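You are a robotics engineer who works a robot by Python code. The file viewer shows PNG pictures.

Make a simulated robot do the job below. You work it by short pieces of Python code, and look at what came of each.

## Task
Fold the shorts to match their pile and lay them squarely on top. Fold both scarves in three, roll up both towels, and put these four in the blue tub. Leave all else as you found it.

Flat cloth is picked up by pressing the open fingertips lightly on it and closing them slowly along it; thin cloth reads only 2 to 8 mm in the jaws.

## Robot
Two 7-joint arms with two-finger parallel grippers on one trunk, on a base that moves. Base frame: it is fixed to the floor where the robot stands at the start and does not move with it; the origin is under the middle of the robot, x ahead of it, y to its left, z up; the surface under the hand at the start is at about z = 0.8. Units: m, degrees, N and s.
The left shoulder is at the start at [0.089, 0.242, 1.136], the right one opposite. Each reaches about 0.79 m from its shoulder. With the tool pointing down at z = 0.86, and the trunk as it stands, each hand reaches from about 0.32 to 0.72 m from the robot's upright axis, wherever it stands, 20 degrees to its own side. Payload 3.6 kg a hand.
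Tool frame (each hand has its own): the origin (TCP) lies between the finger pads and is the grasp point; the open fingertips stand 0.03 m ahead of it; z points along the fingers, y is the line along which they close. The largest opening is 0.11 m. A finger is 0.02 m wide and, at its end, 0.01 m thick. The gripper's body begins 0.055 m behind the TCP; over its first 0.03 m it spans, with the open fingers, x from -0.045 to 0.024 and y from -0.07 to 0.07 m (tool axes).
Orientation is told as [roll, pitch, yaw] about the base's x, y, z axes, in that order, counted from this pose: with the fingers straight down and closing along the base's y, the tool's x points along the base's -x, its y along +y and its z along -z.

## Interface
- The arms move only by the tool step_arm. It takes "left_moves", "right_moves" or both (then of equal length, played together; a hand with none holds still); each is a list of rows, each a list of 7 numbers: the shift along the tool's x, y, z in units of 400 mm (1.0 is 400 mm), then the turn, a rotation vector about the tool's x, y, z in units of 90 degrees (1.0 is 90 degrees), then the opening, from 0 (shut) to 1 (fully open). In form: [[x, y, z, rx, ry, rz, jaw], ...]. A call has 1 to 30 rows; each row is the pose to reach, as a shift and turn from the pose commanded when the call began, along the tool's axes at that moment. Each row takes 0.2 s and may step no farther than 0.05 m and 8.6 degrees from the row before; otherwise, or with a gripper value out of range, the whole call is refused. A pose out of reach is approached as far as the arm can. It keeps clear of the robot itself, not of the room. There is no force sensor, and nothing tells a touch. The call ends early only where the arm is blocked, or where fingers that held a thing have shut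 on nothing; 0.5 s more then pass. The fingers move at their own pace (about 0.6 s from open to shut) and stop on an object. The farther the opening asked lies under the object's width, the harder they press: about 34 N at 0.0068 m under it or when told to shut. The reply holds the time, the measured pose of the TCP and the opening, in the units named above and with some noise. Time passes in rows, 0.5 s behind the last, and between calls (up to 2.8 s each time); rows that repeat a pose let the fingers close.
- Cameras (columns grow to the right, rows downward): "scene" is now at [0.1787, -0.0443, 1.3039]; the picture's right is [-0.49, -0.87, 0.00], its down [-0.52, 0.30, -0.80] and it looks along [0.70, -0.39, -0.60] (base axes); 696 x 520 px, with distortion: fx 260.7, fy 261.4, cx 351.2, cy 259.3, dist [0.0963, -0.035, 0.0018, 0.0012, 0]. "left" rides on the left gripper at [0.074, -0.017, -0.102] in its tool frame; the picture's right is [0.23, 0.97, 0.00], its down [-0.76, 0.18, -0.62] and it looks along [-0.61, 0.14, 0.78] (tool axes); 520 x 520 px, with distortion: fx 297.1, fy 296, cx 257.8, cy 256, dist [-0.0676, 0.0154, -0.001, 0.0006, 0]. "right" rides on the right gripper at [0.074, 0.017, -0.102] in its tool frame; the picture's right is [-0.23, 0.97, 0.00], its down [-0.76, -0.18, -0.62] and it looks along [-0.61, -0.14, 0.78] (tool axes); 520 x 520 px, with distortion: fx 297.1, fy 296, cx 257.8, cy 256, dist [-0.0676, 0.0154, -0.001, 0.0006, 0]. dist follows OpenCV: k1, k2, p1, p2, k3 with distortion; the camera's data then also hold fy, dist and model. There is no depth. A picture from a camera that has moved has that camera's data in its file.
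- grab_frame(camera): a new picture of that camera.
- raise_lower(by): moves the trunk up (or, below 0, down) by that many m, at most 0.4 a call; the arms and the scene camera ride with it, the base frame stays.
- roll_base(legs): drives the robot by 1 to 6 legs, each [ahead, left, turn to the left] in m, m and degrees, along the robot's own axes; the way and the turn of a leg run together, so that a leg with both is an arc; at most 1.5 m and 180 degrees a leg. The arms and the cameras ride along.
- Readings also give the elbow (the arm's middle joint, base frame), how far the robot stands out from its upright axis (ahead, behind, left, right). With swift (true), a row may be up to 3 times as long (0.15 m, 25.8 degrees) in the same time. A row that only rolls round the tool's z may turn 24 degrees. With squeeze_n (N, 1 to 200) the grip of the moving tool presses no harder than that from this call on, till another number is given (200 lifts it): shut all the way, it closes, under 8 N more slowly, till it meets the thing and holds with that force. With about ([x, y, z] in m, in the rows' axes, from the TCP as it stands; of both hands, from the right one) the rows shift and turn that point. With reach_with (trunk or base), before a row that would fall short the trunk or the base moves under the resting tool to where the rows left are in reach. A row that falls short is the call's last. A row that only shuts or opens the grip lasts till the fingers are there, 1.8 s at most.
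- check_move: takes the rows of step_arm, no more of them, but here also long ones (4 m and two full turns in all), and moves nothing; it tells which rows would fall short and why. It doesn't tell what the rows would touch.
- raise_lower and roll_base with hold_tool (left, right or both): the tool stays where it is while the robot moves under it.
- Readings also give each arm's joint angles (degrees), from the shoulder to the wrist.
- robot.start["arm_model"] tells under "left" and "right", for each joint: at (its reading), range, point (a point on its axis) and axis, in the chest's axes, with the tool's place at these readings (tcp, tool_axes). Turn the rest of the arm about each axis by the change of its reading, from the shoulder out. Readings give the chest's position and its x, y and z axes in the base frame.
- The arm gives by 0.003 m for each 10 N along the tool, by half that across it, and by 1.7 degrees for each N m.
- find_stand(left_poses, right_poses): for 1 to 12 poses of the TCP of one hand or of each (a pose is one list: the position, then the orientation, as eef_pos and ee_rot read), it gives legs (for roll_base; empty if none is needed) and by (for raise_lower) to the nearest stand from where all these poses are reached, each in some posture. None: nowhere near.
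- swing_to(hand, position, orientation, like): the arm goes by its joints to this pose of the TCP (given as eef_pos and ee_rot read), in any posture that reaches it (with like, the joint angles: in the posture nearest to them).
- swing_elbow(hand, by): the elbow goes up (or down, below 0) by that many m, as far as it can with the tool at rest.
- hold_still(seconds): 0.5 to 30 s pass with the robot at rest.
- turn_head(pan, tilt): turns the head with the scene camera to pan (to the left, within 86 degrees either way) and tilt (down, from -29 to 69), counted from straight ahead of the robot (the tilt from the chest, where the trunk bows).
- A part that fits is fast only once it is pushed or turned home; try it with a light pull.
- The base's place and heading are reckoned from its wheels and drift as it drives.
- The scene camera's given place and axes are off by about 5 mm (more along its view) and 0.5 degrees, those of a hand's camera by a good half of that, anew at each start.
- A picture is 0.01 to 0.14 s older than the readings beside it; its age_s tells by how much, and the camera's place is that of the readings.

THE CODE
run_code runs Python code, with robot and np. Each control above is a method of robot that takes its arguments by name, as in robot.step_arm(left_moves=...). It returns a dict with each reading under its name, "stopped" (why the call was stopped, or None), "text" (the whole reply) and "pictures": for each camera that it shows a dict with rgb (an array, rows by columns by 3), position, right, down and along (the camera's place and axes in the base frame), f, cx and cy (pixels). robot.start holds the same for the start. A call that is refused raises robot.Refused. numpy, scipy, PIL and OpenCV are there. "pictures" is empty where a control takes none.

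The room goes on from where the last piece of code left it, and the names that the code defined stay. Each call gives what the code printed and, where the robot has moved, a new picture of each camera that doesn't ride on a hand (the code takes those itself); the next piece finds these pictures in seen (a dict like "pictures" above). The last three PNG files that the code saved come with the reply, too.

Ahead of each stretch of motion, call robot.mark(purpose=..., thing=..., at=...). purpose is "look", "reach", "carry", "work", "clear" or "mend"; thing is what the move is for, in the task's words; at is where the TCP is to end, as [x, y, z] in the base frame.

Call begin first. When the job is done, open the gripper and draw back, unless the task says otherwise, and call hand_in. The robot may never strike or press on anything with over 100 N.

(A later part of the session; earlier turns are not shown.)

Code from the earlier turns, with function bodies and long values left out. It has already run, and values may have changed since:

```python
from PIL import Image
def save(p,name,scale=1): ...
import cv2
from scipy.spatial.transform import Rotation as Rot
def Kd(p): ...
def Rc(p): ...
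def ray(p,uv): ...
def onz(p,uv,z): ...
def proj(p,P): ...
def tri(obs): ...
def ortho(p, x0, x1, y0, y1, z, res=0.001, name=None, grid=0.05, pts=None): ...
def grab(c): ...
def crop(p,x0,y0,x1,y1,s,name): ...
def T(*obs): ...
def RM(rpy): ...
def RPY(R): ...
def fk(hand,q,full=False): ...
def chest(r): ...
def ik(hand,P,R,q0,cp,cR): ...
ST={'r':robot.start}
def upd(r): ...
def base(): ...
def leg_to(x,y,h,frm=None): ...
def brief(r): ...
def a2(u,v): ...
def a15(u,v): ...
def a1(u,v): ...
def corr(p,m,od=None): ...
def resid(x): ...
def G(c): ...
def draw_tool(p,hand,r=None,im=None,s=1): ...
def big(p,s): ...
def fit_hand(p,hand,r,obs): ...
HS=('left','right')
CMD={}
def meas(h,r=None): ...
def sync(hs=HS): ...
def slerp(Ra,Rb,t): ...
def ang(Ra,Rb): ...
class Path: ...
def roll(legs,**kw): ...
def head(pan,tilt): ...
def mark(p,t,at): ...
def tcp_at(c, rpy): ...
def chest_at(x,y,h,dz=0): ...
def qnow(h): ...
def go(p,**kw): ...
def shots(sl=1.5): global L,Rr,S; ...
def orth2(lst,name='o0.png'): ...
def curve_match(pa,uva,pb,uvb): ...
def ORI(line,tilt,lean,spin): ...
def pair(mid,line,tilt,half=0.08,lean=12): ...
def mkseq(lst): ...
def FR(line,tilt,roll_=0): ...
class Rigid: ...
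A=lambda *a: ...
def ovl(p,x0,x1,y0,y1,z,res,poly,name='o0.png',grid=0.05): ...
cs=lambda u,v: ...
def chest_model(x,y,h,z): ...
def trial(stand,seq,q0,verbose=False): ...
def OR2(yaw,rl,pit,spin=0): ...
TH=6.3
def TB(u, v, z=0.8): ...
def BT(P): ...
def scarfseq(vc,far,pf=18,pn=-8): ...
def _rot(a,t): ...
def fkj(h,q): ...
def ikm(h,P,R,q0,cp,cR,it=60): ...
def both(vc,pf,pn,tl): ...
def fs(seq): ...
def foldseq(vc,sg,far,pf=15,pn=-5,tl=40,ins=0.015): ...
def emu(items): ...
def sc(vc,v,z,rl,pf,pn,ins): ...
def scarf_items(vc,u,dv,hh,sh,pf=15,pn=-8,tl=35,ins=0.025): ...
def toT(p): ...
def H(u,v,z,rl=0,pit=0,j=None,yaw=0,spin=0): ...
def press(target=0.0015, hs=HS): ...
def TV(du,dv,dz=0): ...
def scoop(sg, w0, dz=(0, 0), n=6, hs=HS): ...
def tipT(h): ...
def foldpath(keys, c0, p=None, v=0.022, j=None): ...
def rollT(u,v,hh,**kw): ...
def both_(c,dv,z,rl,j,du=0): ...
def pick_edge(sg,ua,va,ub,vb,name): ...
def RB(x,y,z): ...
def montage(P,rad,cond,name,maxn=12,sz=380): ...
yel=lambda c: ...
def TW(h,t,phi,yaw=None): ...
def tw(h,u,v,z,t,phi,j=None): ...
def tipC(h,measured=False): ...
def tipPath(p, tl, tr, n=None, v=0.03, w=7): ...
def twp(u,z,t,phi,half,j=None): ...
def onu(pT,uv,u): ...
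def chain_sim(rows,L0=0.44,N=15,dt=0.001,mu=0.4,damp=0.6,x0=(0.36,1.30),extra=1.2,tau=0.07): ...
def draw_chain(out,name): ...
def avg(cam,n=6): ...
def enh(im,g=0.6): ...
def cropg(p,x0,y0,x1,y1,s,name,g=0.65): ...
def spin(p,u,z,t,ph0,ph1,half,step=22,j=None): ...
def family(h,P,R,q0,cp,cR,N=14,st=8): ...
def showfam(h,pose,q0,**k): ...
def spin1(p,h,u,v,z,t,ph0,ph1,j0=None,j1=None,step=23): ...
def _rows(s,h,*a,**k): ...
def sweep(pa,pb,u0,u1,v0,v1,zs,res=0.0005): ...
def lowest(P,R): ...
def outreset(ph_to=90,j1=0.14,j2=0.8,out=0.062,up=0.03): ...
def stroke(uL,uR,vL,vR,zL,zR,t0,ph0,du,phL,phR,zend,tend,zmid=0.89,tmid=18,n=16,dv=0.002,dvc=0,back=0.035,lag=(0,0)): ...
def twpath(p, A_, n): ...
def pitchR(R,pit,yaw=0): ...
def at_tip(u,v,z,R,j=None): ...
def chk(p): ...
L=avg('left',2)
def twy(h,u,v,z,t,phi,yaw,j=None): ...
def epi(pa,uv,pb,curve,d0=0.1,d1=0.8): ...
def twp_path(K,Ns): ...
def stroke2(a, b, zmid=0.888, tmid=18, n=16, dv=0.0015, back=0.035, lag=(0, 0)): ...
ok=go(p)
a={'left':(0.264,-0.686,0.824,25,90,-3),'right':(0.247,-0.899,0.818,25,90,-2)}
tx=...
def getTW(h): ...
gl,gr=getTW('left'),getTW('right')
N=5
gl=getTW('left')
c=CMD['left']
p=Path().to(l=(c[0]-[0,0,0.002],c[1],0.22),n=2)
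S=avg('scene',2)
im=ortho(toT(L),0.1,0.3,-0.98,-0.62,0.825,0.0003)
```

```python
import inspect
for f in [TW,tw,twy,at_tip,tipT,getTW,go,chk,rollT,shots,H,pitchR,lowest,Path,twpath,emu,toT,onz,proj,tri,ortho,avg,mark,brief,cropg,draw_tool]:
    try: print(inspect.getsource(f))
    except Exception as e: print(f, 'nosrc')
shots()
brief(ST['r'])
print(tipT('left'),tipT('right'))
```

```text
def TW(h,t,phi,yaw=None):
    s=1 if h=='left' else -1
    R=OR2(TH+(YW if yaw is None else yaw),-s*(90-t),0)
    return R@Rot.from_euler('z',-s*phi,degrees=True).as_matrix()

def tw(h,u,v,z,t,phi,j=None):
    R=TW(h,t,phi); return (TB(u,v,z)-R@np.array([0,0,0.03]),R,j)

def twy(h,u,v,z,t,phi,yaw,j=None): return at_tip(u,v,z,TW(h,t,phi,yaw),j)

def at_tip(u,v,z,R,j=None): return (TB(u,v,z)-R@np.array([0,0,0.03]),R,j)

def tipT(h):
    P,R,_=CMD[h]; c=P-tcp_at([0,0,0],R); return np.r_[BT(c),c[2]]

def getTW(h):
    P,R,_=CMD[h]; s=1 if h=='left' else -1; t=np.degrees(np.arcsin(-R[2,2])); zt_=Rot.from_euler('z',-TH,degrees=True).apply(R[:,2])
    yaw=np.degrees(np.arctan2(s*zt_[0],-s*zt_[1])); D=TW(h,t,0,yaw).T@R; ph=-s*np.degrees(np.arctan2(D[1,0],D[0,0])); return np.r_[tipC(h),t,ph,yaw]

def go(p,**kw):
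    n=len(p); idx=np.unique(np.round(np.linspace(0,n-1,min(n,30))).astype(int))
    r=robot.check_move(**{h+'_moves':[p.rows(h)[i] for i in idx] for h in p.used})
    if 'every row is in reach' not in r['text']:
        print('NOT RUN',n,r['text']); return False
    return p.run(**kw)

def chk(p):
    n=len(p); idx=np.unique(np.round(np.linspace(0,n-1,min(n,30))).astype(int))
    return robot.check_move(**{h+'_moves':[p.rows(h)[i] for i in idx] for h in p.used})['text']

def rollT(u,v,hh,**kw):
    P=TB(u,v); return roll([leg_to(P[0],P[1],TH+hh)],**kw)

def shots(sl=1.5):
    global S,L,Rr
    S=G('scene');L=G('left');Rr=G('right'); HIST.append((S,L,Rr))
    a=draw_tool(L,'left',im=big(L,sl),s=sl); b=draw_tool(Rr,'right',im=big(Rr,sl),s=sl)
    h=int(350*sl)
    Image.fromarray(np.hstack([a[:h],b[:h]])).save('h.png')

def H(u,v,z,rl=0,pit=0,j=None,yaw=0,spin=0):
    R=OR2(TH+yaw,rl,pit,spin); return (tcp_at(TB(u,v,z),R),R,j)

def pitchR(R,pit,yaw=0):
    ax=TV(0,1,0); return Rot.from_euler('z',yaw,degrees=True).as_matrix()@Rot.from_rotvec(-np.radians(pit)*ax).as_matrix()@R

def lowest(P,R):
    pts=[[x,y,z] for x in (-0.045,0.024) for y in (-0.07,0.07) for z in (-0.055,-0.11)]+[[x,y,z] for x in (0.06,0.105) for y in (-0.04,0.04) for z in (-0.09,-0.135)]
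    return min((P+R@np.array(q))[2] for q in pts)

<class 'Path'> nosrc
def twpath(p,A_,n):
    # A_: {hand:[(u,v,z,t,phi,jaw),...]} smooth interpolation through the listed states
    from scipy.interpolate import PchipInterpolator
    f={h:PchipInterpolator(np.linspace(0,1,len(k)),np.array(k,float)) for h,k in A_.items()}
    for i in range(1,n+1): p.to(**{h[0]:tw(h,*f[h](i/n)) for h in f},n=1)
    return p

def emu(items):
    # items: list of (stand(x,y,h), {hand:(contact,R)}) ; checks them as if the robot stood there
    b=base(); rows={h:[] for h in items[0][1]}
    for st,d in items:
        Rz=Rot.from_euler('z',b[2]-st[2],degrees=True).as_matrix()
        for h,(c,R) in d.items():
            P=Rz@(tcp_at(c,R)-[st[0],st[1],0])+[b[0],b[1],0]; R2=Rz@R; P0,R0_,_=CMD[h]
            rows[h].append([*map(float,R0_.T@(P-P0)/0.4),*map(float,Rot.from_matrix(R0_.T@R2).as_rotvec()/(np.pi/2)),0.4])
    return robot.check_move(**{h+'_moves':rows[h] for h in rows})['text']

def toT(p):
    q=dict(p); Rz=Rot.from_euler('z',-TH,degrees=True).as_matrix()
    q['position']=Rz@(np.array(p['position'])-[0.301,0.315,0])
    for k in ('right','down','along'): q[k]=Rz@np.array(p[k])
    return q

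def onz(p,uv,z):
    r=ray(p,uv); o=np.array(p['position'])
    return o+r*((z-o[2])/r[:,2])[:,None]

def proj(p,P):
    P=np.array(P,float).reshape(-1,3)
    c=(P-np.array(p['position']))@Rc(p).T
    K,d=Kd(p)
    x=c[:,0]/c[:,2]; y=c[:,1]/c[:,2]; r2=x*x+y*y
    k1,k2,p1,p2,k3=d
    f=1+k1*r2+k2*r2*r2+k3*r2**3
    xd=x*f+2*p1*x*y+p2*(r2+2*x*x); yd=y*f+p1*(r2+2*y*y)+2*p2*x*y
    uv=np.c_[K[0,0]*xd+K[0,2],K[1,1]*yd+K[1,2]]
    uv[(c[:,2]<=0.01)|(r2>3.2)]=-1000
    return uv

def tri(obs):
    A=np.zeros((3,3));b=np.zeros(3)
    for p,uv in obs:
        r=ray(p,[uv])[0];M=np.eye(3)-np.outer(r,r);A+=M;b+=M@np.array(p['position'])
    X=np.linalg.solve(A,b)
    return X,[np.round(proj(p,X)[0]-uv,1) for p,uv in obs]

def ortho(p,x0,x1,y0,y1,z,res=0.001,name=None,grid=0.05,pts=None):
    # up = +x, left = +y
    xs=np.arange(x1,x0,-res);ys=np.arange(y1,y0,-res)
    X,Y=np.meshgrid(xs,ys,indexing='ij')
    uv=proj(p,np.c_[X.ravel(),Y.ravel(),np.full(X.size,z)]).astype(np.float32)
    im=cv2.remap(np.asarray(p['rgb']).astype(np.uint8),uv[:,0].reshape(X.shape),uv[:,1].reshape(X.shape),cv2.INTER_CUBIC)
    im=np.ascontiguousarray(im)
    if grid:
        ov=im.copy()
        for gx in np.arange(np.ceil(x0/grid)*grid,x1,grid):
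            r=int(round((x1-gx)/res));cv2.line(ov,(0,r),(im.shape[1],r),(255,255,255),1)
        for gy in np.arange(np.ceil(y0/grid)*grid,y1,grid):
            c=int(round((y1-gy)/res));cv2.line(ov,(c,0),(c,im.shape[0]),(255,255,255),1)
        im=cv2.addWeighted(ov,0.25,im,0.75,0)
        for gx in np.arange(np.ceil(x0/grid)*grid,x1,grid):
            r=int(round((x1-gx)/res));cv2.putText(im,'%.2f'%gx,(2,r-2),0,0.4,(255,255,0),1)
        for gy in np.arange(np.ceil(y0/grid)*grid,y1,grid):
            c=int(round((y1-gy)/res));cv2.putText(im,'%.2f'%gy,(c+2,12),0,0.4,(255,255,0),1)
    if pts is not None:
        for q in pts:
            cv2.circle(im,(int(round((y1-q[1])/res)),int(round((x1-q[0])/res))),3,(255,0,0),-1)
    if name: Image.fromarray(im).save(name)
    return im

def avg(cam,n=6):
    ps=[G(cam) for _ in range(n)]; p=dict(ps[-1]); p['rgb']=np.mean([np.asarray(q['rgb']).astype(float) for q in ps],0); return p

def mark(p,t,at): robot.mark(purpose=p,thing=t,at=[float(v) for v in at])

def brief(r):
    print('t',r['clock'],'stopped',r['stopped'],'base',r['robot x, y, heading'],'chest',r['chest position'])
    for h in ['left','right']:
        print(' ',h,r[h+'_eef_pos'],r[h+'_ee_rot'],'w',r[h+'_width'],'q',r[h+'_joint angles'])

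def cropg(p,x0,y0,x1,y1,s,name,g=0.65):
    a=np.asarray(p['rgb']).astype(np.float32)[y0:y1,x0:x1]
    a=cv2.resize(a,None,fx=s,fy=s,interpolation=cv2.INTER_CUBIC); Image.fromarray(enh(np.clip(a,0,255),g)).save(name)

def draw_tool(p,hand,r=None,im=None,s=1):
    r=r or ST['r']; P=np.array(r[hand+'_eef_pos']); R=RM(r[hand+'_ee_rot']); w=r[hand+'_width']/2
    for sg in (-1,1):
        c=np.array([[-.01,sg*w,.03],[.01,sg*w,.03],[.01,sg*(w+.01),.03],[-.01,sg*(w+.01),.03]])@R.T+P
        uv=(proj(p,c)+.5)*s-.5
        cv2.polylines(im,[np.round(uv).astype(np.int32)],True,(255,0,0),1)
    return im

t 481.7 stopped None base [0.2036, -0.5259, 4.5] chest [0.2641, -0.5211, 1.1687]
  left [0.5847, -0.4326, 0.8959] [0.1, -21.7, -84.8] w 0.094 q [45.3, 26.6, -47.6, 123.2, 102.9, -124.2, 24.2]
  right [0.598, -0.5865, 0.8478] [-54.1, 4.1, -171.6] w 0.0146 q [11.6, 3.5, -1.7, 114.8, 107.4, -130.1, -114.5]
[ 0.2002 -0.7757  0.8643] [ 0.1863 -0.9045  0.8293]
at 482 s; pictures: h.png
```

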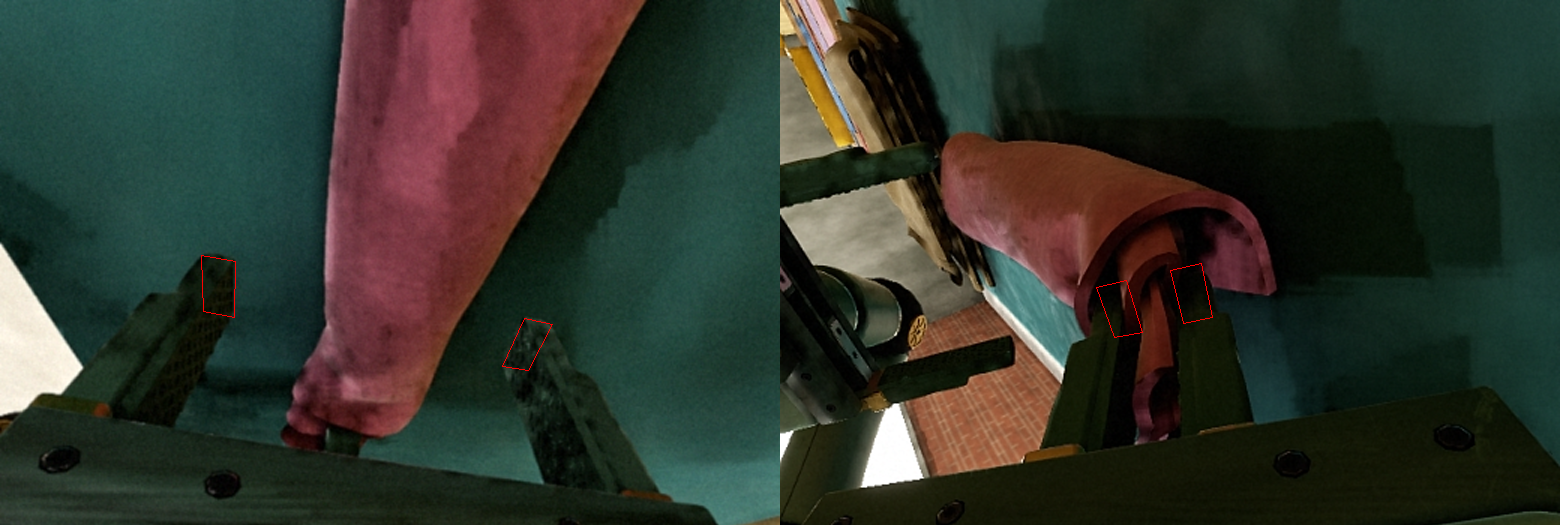

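```python
S=avg('scene',6)
Image.fromarray(enh(cv2.resize(S['rgb'].astype(np.float32),None,fx=2,fy=2,interpolation=cv2.INTER_CUBIC).clip(0,255),0.7)).save('s.png')
print(getTW('left'),getTW('right'))
```

```text
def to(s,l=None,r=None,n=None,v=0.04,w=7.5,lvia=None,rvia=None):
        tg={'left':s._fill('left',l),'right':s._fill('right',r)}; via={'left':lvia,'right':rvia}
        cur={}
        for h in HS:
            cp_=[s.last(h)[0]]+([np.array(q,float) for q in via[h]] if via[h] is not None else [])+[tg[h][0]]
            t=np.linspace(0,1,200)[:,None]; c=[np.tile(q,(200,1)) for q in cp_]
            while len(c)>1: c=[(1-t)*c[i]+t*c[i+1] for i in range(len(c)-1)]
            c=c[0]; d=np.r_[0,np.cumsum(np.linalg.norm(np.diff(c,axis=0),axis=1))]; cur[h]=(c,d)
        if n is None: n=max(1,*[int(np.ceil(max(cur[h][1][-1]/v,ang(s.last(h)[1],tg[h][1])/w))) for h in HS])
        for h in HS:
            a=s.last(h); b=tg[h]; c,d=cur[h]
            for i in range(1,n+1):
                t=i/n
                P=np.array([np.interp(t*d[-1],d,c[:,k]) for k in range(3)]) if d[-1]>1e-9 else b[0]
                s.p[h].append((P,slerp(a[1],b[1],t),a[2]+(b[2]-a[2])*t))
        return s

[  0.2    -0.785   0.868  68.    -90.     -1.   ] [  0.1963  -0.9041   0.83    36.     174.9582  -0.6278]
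at 482 s; pictures: s.png
```

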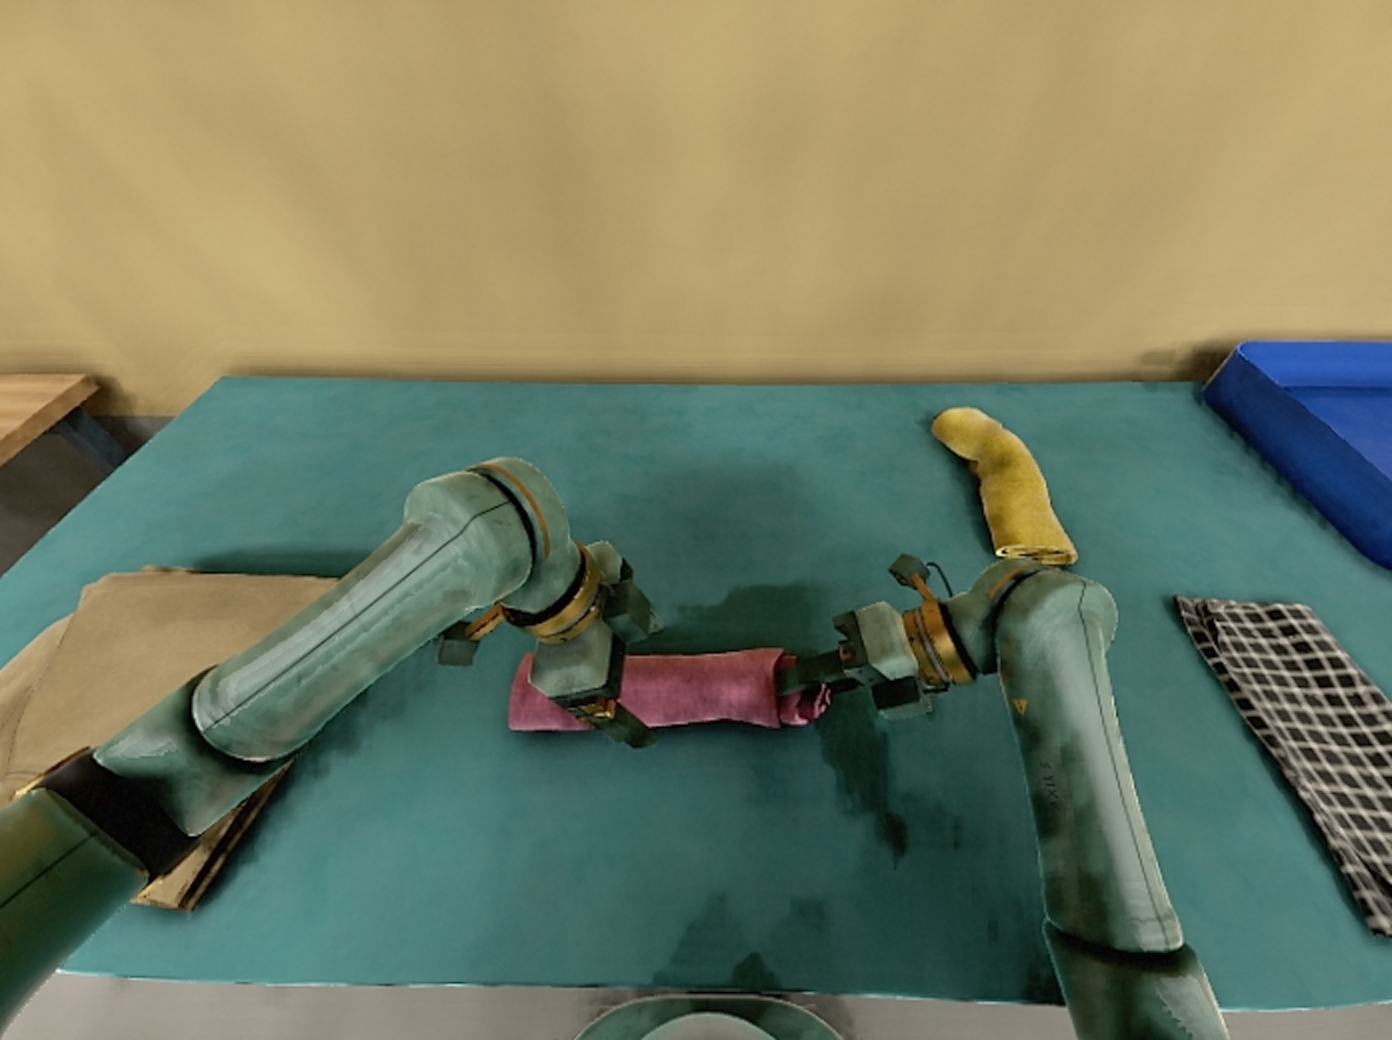

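```python
tgt=twy('left',0.211,-0.795,0.810,68,-90,-1,0.85)
mark('reach','pink towel (rolled)',tgt[0])
p=Path().to(l=twy('left',0.209,-0.79,0.845,68,-90,-1,0.85),n=2).to(l=tgt,n=3)
p.to(l=(tgt[0],tgt[1],0.21),n=7).to(l=(tgt[0],tgt[1],0.21),n=1)
ok=go(p)
shots()
```

```text
!! clock: 485.5
left_eef_pos: [0.5966, -0.441, 0.8387]
left_ee_rot: [0.1, -22.1, -84.9]
left_width: 0.0329
left_joint angles: [36.9, 22.4, -45.4, 115.5, 90.5, -118.5, 10.9]
left_elbow: [0.4099, -0.1669, 0.912]
right_eef_pos: [0.5979, -0.5862, 0.8477]
right_ee_rot: [-54.1, 4.1, -171.6]
right_width: 0.0146
right_joint angles: [11.6, 3.4, -1.7, 114.8, 107.4, -130.1, -114.6]
right_elbow: [0.3439, -0.7749, 0.8561]
left joints allow a turn about the tool's z of: [180.0, -160.0]
trunk travel left (down, up): [-0.282, 0.481]
robot x, y, heading: [0.2036, -0.5259, 4.5]
stands out: [0.49, 0.32, 0.41, 0.31]
chest position: [0.264, -0.5209, 1.1688]
chest axes: [[0.9833, 0.0779, -0.1644], [-0.079, 0.9969, 0.0001], [0.1639, 0.0129, 0.9864]]
head pan, tilt: [0.0, 48.0]
stopped in row 11 (left hand): the held thing left the tool; the commanded pose is now the measured one
at 485 s; pictures: scene, h.png
```

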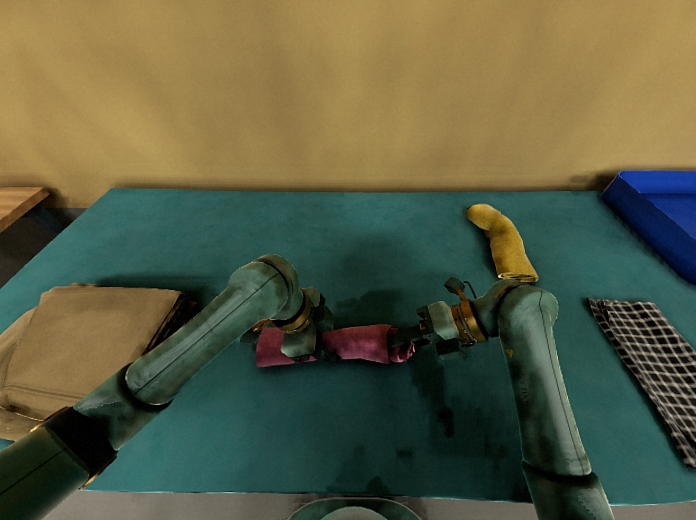

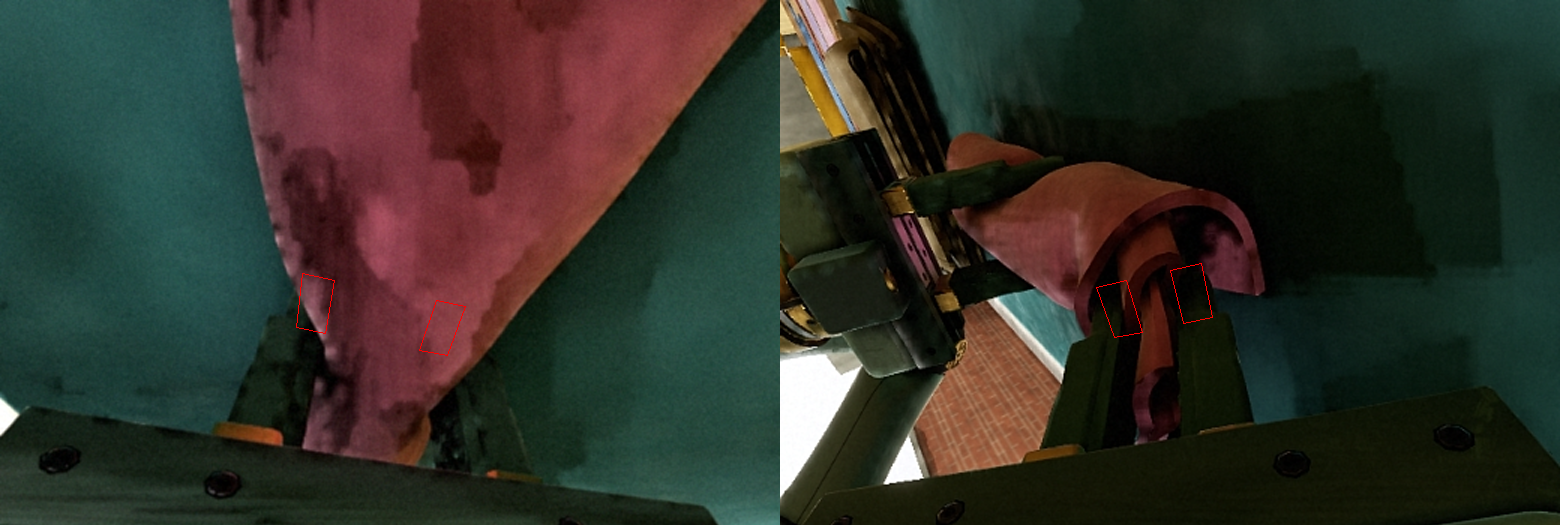

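```python
CMD['left']=(CMD['left'][0],CMD['left'][1],0.3)
p=Path().to(l=(tgt[0],tgt[1],0.21),n=1).to(l=(tgt[0],tgt[1],0.21),n=1)
ok=go(p)
shots()
```

```text
left [0.5973, -0.4411, 0.8383] [0.1, -22.3, -84.9] w 0.0255 err mm [ 0.4 -0.2  0.5] q [  37.   22.  -45.  115.   90. -118.   11.]
at 486 s; pictures: scene, h.png
```

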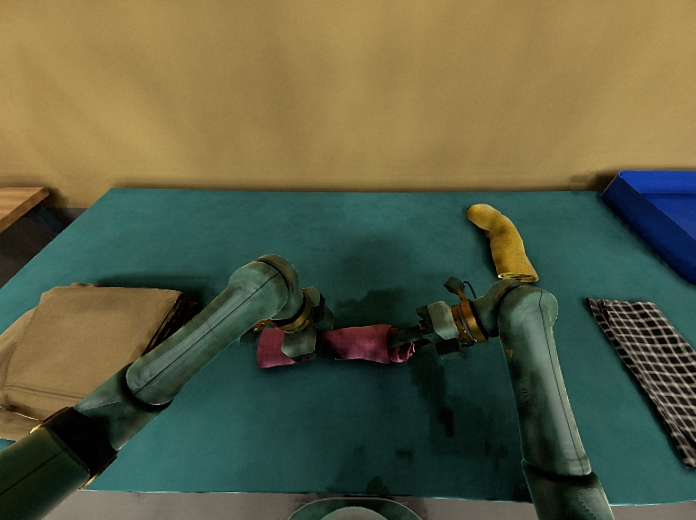

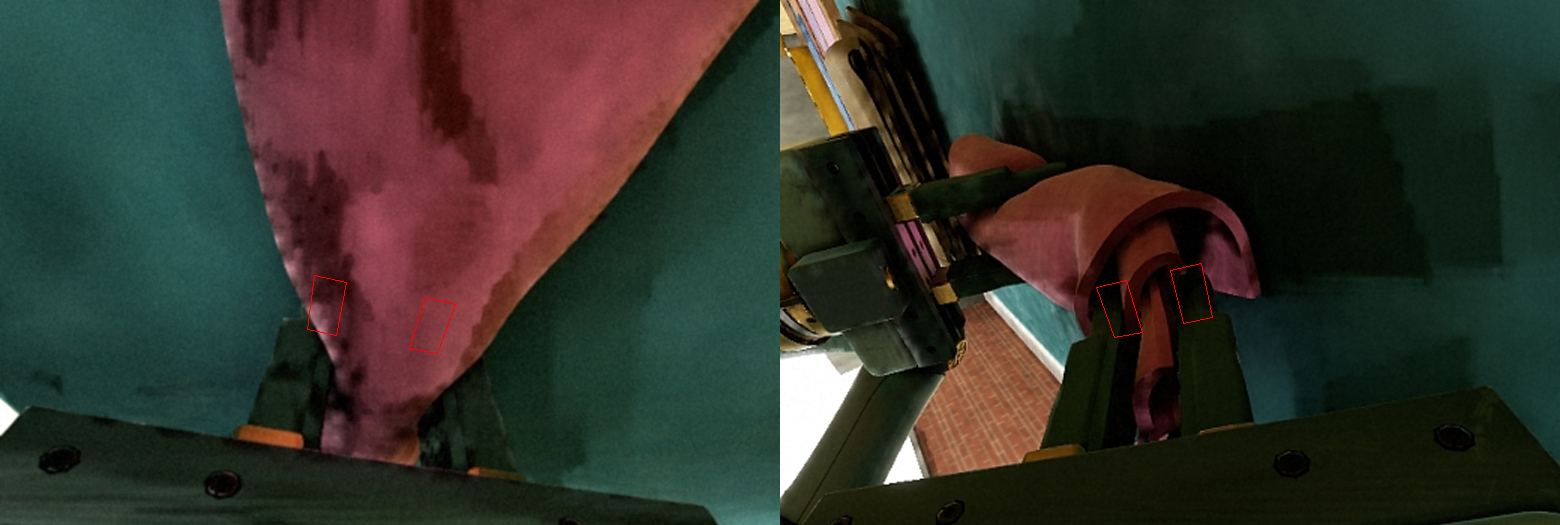

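```python
def RR(pit,spin=0,rl=0,yaw=0): return OR2(TH+yaw,rl,pit,spin)
def stand(u,v,hh): 
    P=TB(u,v); return (P[0],P[1],TH+hh)
print(getTW('left'))
# which spin corresponds to the current left orientation
for sp in (-90,90):
    print(sp, ang(RR(0,sp),CMD['left'][1]))
print('right vertical -180', [ (sp,round(ang(RR(0,sp),TW('right',90,-180,0)),1)) for sp in (-180,-90,0,90)])
for hh in (0,-15,-25):
  for pit in (15,30,45):
    for sp in (-90,90):
        t=emu([(stand(-0.18,-1.85,hh),{'left':(TB(0.66,-1.9,0.815),RR(pit,sp))})])
        print(hh,pit,sp,t[:230].replace('\n',' '))
```

```text
[  0.211  -0.795   0.81   68.    -90.     -1.   ]
-90 22.02243590989526
90 179.018373270181
right vertical -180 [(-180, np.float64(0.0)), (-90, np.float64(90.0)), (0, np.float64(180.0)), (90, np.float64(90.0))]
0 15 -90 left hand would fall short: row 1 (row 1: the arm is stretched; short by 0.183 m and 11.0 degrees; no clear posture reaches the last pose from here; it does with the base 0.2 m ahead and 0.0 to the left and the trunk moved by -0.1
0 15 90 left hand would fall short: row 1 (row 1: the arm is stretched; short by 0.148 m and 58.0 degrees; no clear posture reaches the last pose from here; it does with the base 0.2 m ahead and 0.0 to the left and the trunk moved by -0.1
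0 30 -90 left hand would fall short: row 1 (row 1: the arm is stretched; short by 0.148 m and 12.0 degrees; no clear posture reaches the last pose from here; it does with the base 0.2 m ahead and 0.0 to the left; with reach_with the robot 
0 30 90 left hand would fall short: row 1 (row 1: the arm is stretched; short by 0.112 m and 44.0 degrees; no clear posture reaches the last pose from here; it does with the base 0.2 m ahead and 0.0 to the left; with reach_with the robot 
0 45 -90 left hand would fall short: row 1 (row 1: the arm is stretched; short by 0.115 m and 13.0 degrees; the last pose is in reach with the trunk moved by -0.2 m; with reach_with the robot looks for a place from which the rows are in re
0 45 90 left hand would fall short: row 1 (row 1: the arm is stretched; short by 0.085 m and 34.0 degrees; the last pose is in reach with the trunk moved by -0.2 m; with reach_with the robot looks for a place from which the rows are in re
-15 15 -90 left hand would fall short: row 1 (row 1: the arm is stretched; short by 0.125 m and 9.0 degrees; the last pose is in reach with the trunk moved by -0.25 m; with reach_with the robot looks for a place from which the rows are in re
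-15 15 90 left hand would fall short: row 1 (row 1: the arm is stretched; short by 0.172 m and 67.0 degrees; the last pose is in reach with the trunk moved by -0.25 m; with reach_with the robot looks for a place from which the rows are in r
-15 30 -90 left hand would fall short: row 1 (row 1: the arm is stretched; short by 0.079 m and 8.0 degrees; the last pose is in reach with the trunk moved by -0.25 m; with reach_with the robot looks for a place from which the rows are in re
-15 30 90 left hand would fall short: row 1 (row 1: the arm is stretched; short by 0.128 m and 51.0 degrees; the last pose is in reach with the trunk moved by -0.25 m; with reach_with the robot looks for a place from which the rows are in r
-15 45 -90 left hand would fall short: row 1 (row 1: the arm is stretched; short by 0.041 m and 5.0 degrees; the last pose is in reach with the trunk moved by -0.15 m; with reach_with the robot looks for a place from which the rows are in re
-15 45 90 left hand would fall short: row 1 (row 1: the arm is stretched; short by 0.075 m and 31.0 degrees; the last pose is in reach with the trunk moved by -0.15 m; with reach_with the robot looks for a place from which the rows are in r
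-25 15 -90 left hand would fall short: row 1 (row 1: the arm is stretched; short by 0.082 m and 7.0 degrees; the last pose is in reach with the trunk moved by -0.25 m; with reach_with the robot looks for a place from which the rows are in re
-25 15 90 left hand would fall short: row 1 (row 1: joint 7 at its end (1 is at the shoulder); short by 0.119 m and 42.0 degrees; the last pose is in reach with the trunk moved by -0.25 m; with reach_with the robot looks for a place from wh
-25 30 -90 left hand would fall short: row 1 (row 1: the arm is stretched; short by 0.028 m and 3.0 degrees; the last pose is in reach with the trunk moved by -0.15 m; with reach_with the robot looks for a place from which the rows are in re
-25 30 90 left hand would fall short: row 1 (row 1: joint 7 at its end (1 is at the shoulder); short by 0.068 m and 25.0 degrees; the last pose is in reach with the trunk moved by -0.15 m; with reach_with the robot looks for a place from wh
-25 45 -90 every row is in reach
-25 45 90 left hand would fall short: row 1 (row 1: joint 7 at its end (1 is at the shoulder); short by 0.017 m and 7.0 degrees; another posture of the arm reaches the last pose; with reach_with the robot looks for a place from which the ro
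at 486 s; pictures: scene
```

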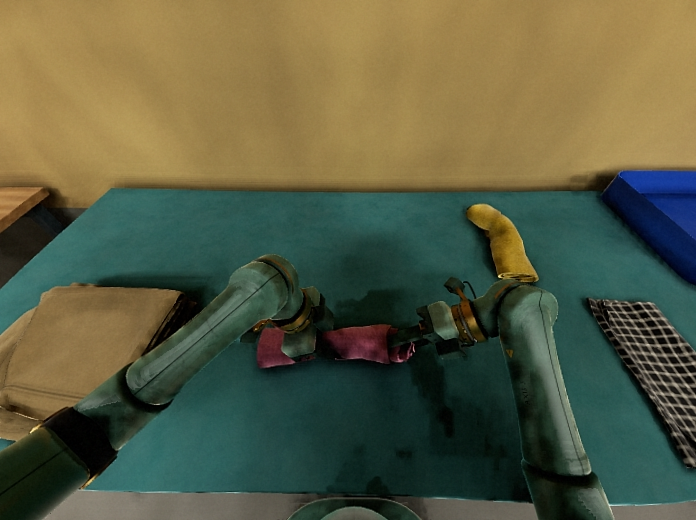

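```python
g=getTW('right'); print(g)
mark('clear','pink towel (rolled)',twy('right',0.197,-0.995,0.85,40,-185,-1)[0])
P0,R0,_=CMD['right']
p=Path().to(r=(P0,R0,0.24),n=2)
p.to(r=twy('right',0.196,-0.935,0.832,36,-185,-1,0.26),n=3)
p.to(r=twy('right',0.197,-0.97,0.837,37,-185,-1,0.28),n=2)
p.to(r=twy('right',0.197,-0.995,0.85,40,-185,-1,0.3),n=1)
print(min(lowest(q[0],q[1]) for q in p.p['right']))
ok=go(p)
shots()
```

```text
[  0.1963  -0.9041   0.83    36.     174.9582  -0.6278]
0.8203502223274723
right [0.608, -0.6755, 0.8686] [-50.2, 3.7, -171.7] w 0.0327 err mm [-0.1 -0.2 -0.7] q [  13.   20.    3.  116.  121. -130. -111.]
at 494 s; pictures: scene, h.png
```

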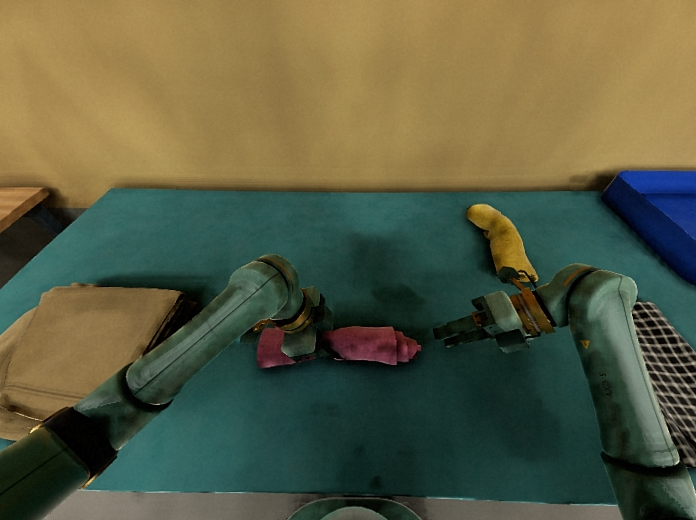

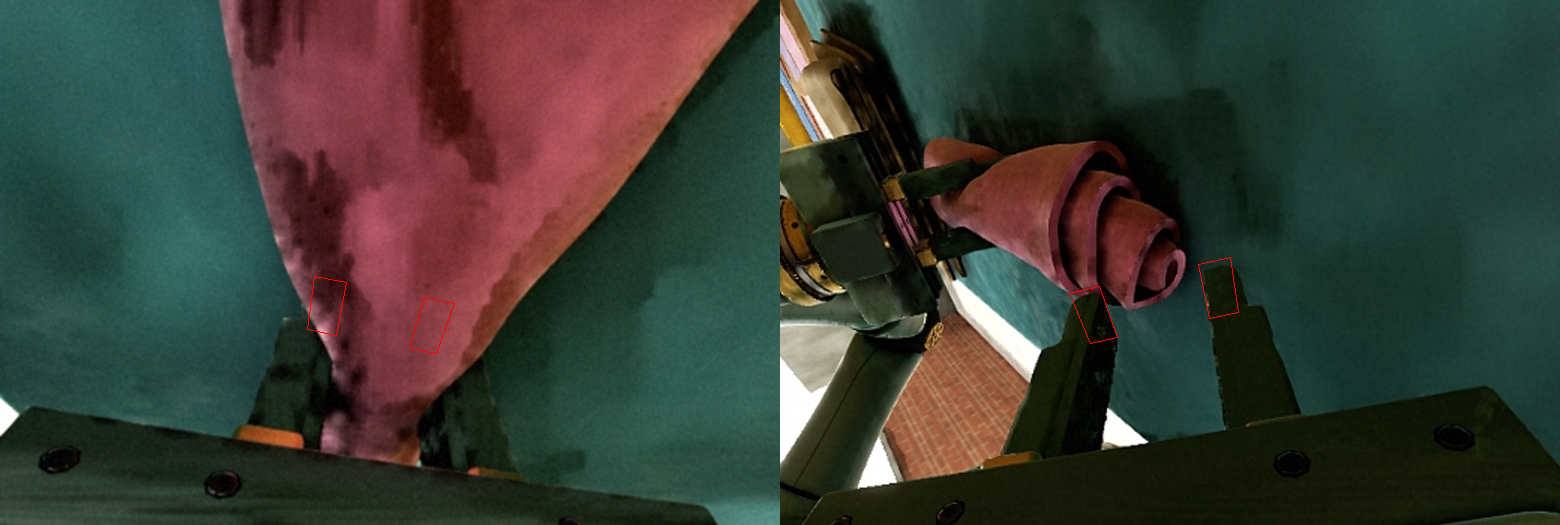

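```python
S=avg('scene',8); Rr=avg('right',4); L=avg('left',3)
cropg(S,240,300,440,390,7,'s.png',0.65)
cropg(Rr,80,70,300,230,5,'r.png',0.65)
im=ortho(toT(S),0.10,0.32,-1.02,-0.58,0.83,0.0004); Image.fromarray(enh(im,0.7)).save('o.png')
```

```text
at 494 s; pictures: s.png, r.png, o.png
```

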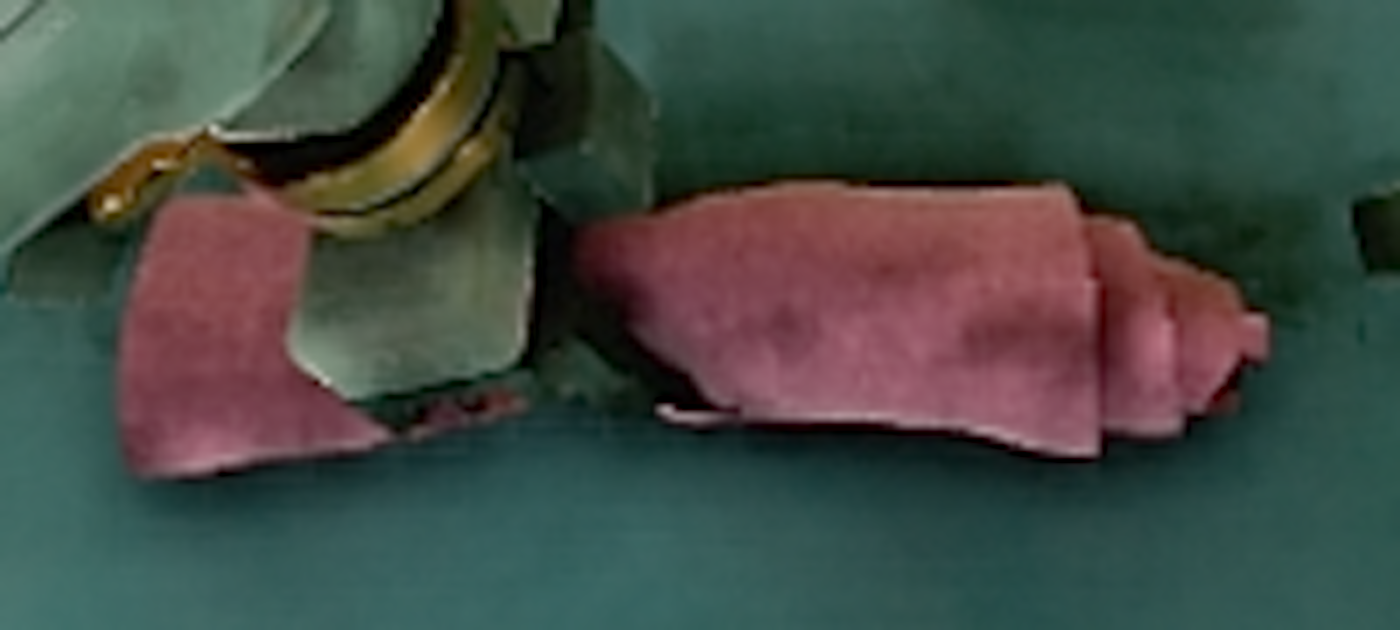

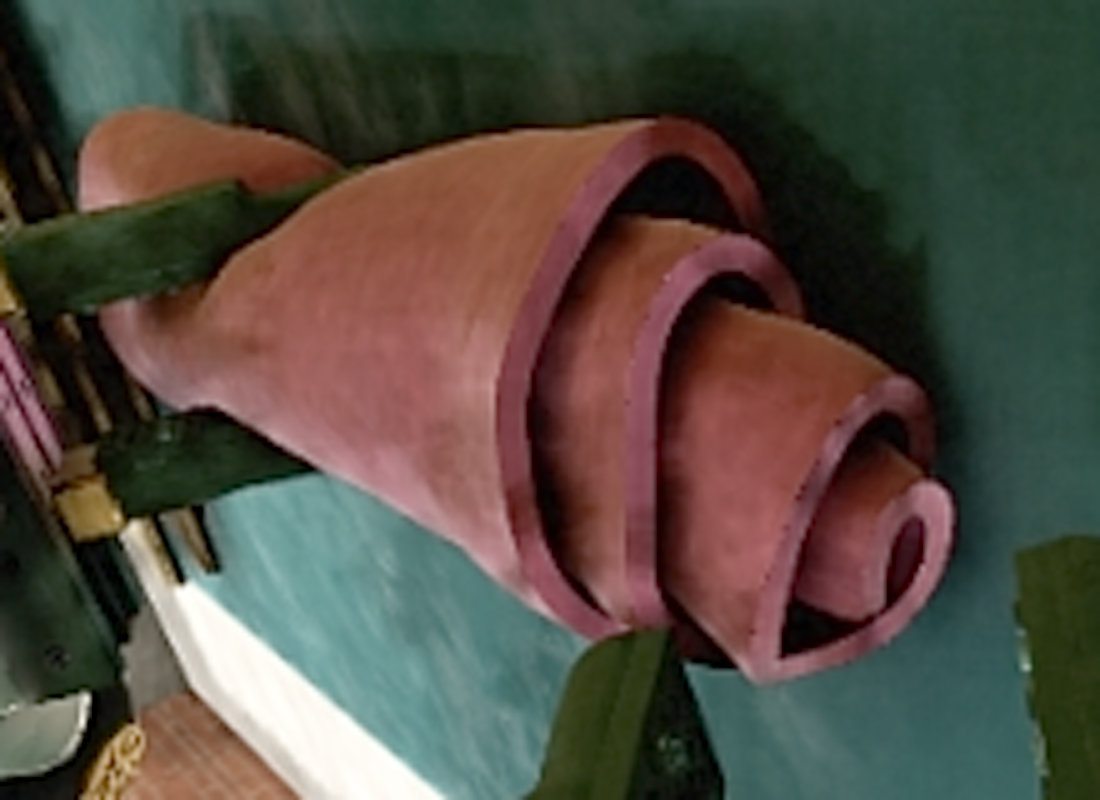

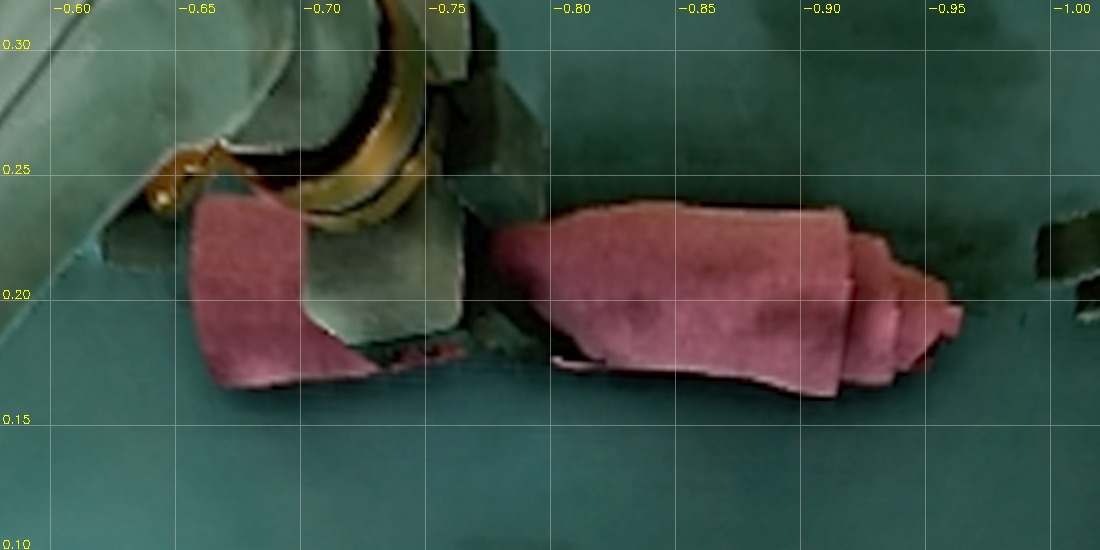

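```python
X,e=tri([(toT(S),(420.3,348.1)),(toT(Rr),(262,179))]); print(X,e)
X2,e=tri([(toT(S),(240+1098/7,300+285/7)),(toT(Rr),(80+510/5,70+400/5))]); print(X2,e)
Pl,Rl,_=CMD['left']
uu=X[0]+0.003
p=Path()
p.to(r=twy('right',uu,-0.995,0.845,62,-182,-1,0.13),n=3)
p.to(l=(Pl,Rl,0.37),r=twy('right',uu,-0.988,0.806,88,-180,-1,0.13),n=4)
p.to(r=twy('right',uu+0.003,-0.945,0.805,88,-180,-1,0.13),n=4)
print(chk(p))
```

```text
[ 0.1927 -0.9671  0.8203] [array([0.9, 1.1]), array([-2.4, -3.1])]
[ 0.2052 -0.9182  0.841 ] [array([-1.2, -2.3]), array([4.8, 5.3])]
every row is in reach
at 494 s; pictures: scene
```

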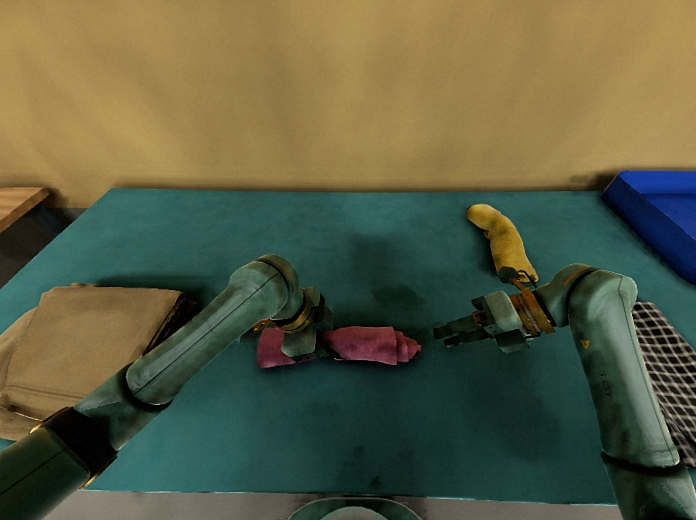

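```python
p=Path()
p.to(r=twy('right',uu,-1.0,0.84,62,-182,-1,0.13),n=3)
p.to(l=(Pl,Rl,0.37),r=twy('right',uu,-0.995,0.805,88,-180,-1,0.13),n=4)
p.to(r=twy('right',uu+0.002,-0.957,0.805,88,-180,-1,0.13),n=4)
mark('work','pink towel (even up the roll)',p.p['right'][-1][0])
ok=go(p)
shots()
S=avg('scene',6); cropg(S,240,290,460,390,6,'s.png',0.65)
```

```text
left [0.5968, -0.4406, 0.8381] [0.0, -22.2, -84.8] w 0.0404 err mm [-0.1  0.3  0.3] q [  37.   22.  -45.  115.   90. -118.   11.]
right [0.603, -0.6156, 0.835] [-2.1, 0.0, -174.7] w 0.0147 err mm [ 0.4 -0.   0. ] q [  44.   28.  -53.  118.  103. -141.  -61.]
at 496 s; pictures: scene, h.png, s.png
```

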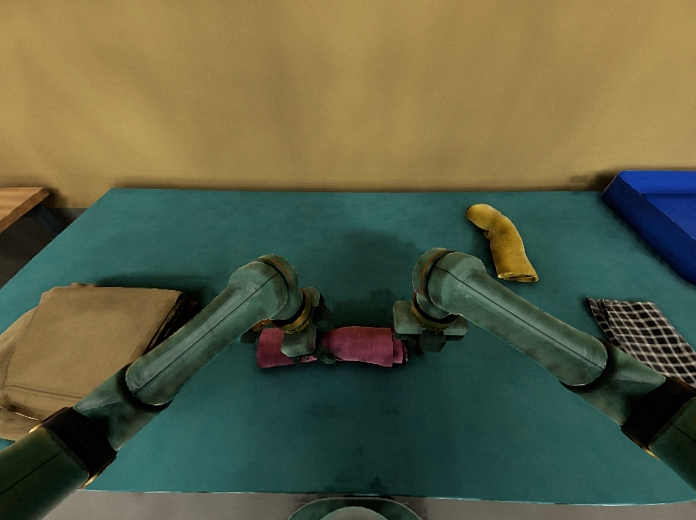

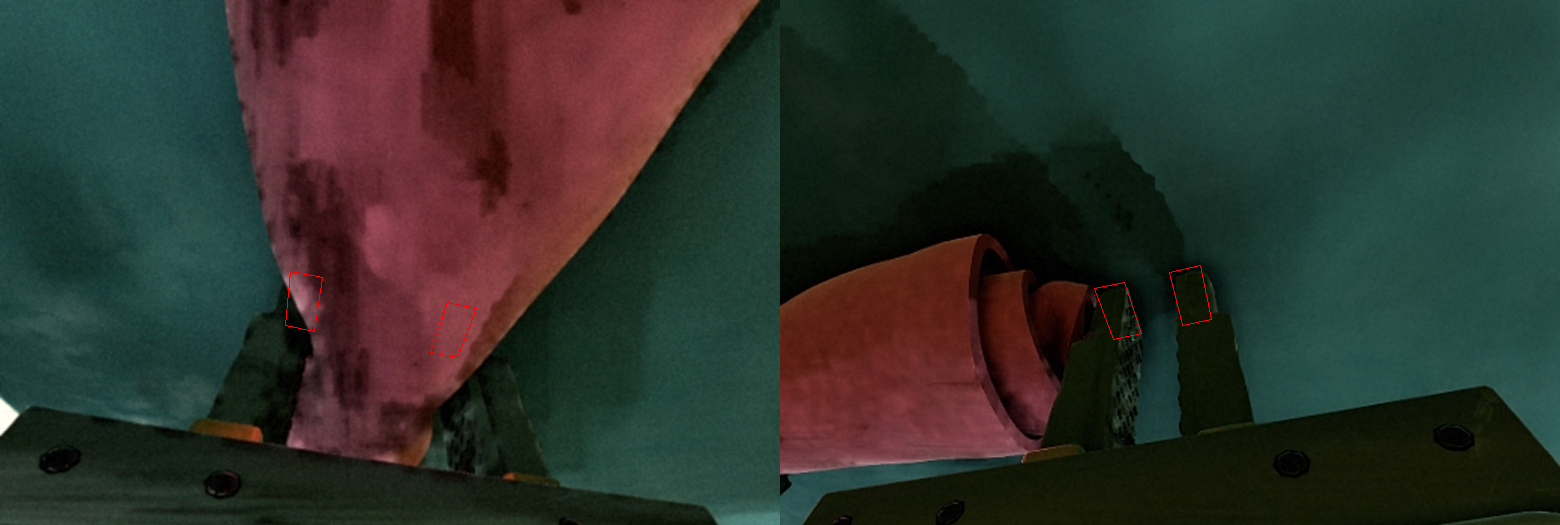

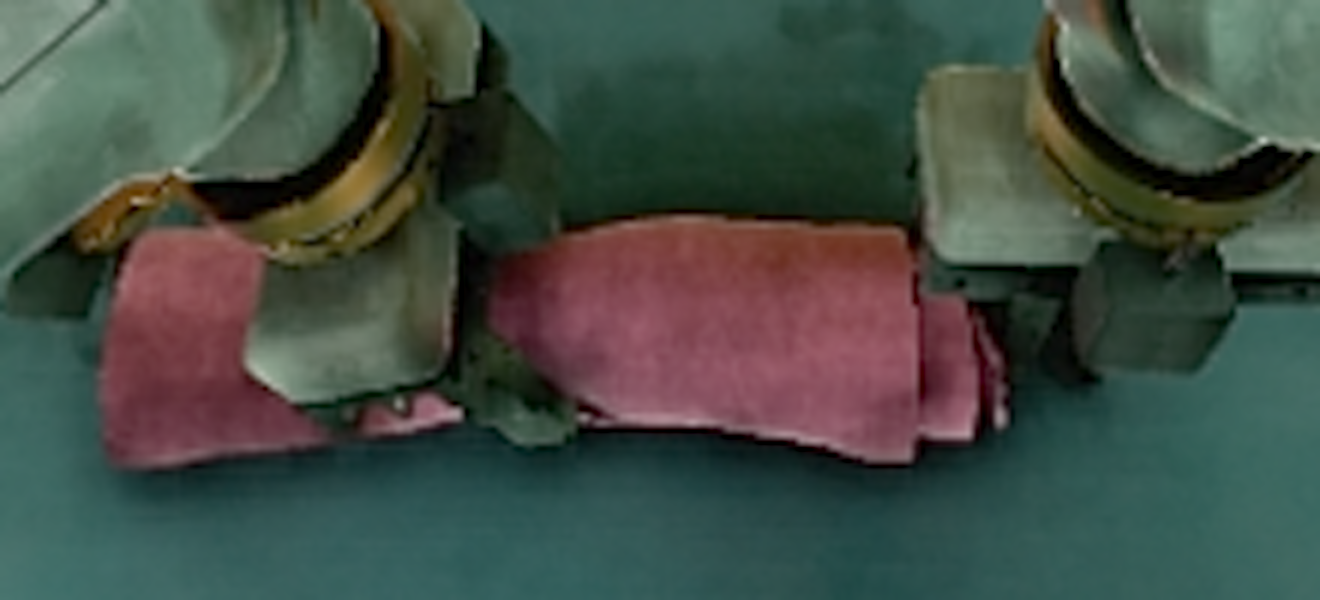

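```python
p=Path()
p.to(r=twy('right',uu+0.004,-0.934,0.805,88,-180,-1,0.13),n=3)
mark('work','pink towel (even up the roll)',p.p['right'][-1][0])
p.to(r=twy('right',uu+0.004,-0.934,0.805,88,-180,-1,0.13),n=1)
p.to(r=twy('right',uu+0.006,-0.975,0.812,88,-180,-1,0.13),n=2)
p.to(r=twy('right',uu+0.02,-0.99,0.85,88,-180,-1,0.2),n=1)
ok=go(p)
shots()
S=avg('scene',6); cropg(S,240,290,460,390,6,'s.png',0.65)
```

```text
right [0.6238, -0.6466, 0.8799] [-2.2, 0.0, -174.8] w 0.0217 err mm [-0.3 -0.2 -0.1] q [  52.   35.  -52.  120.  114. -141.  -60.]
at 498 s; pictures: scene, h.png, s.png
```

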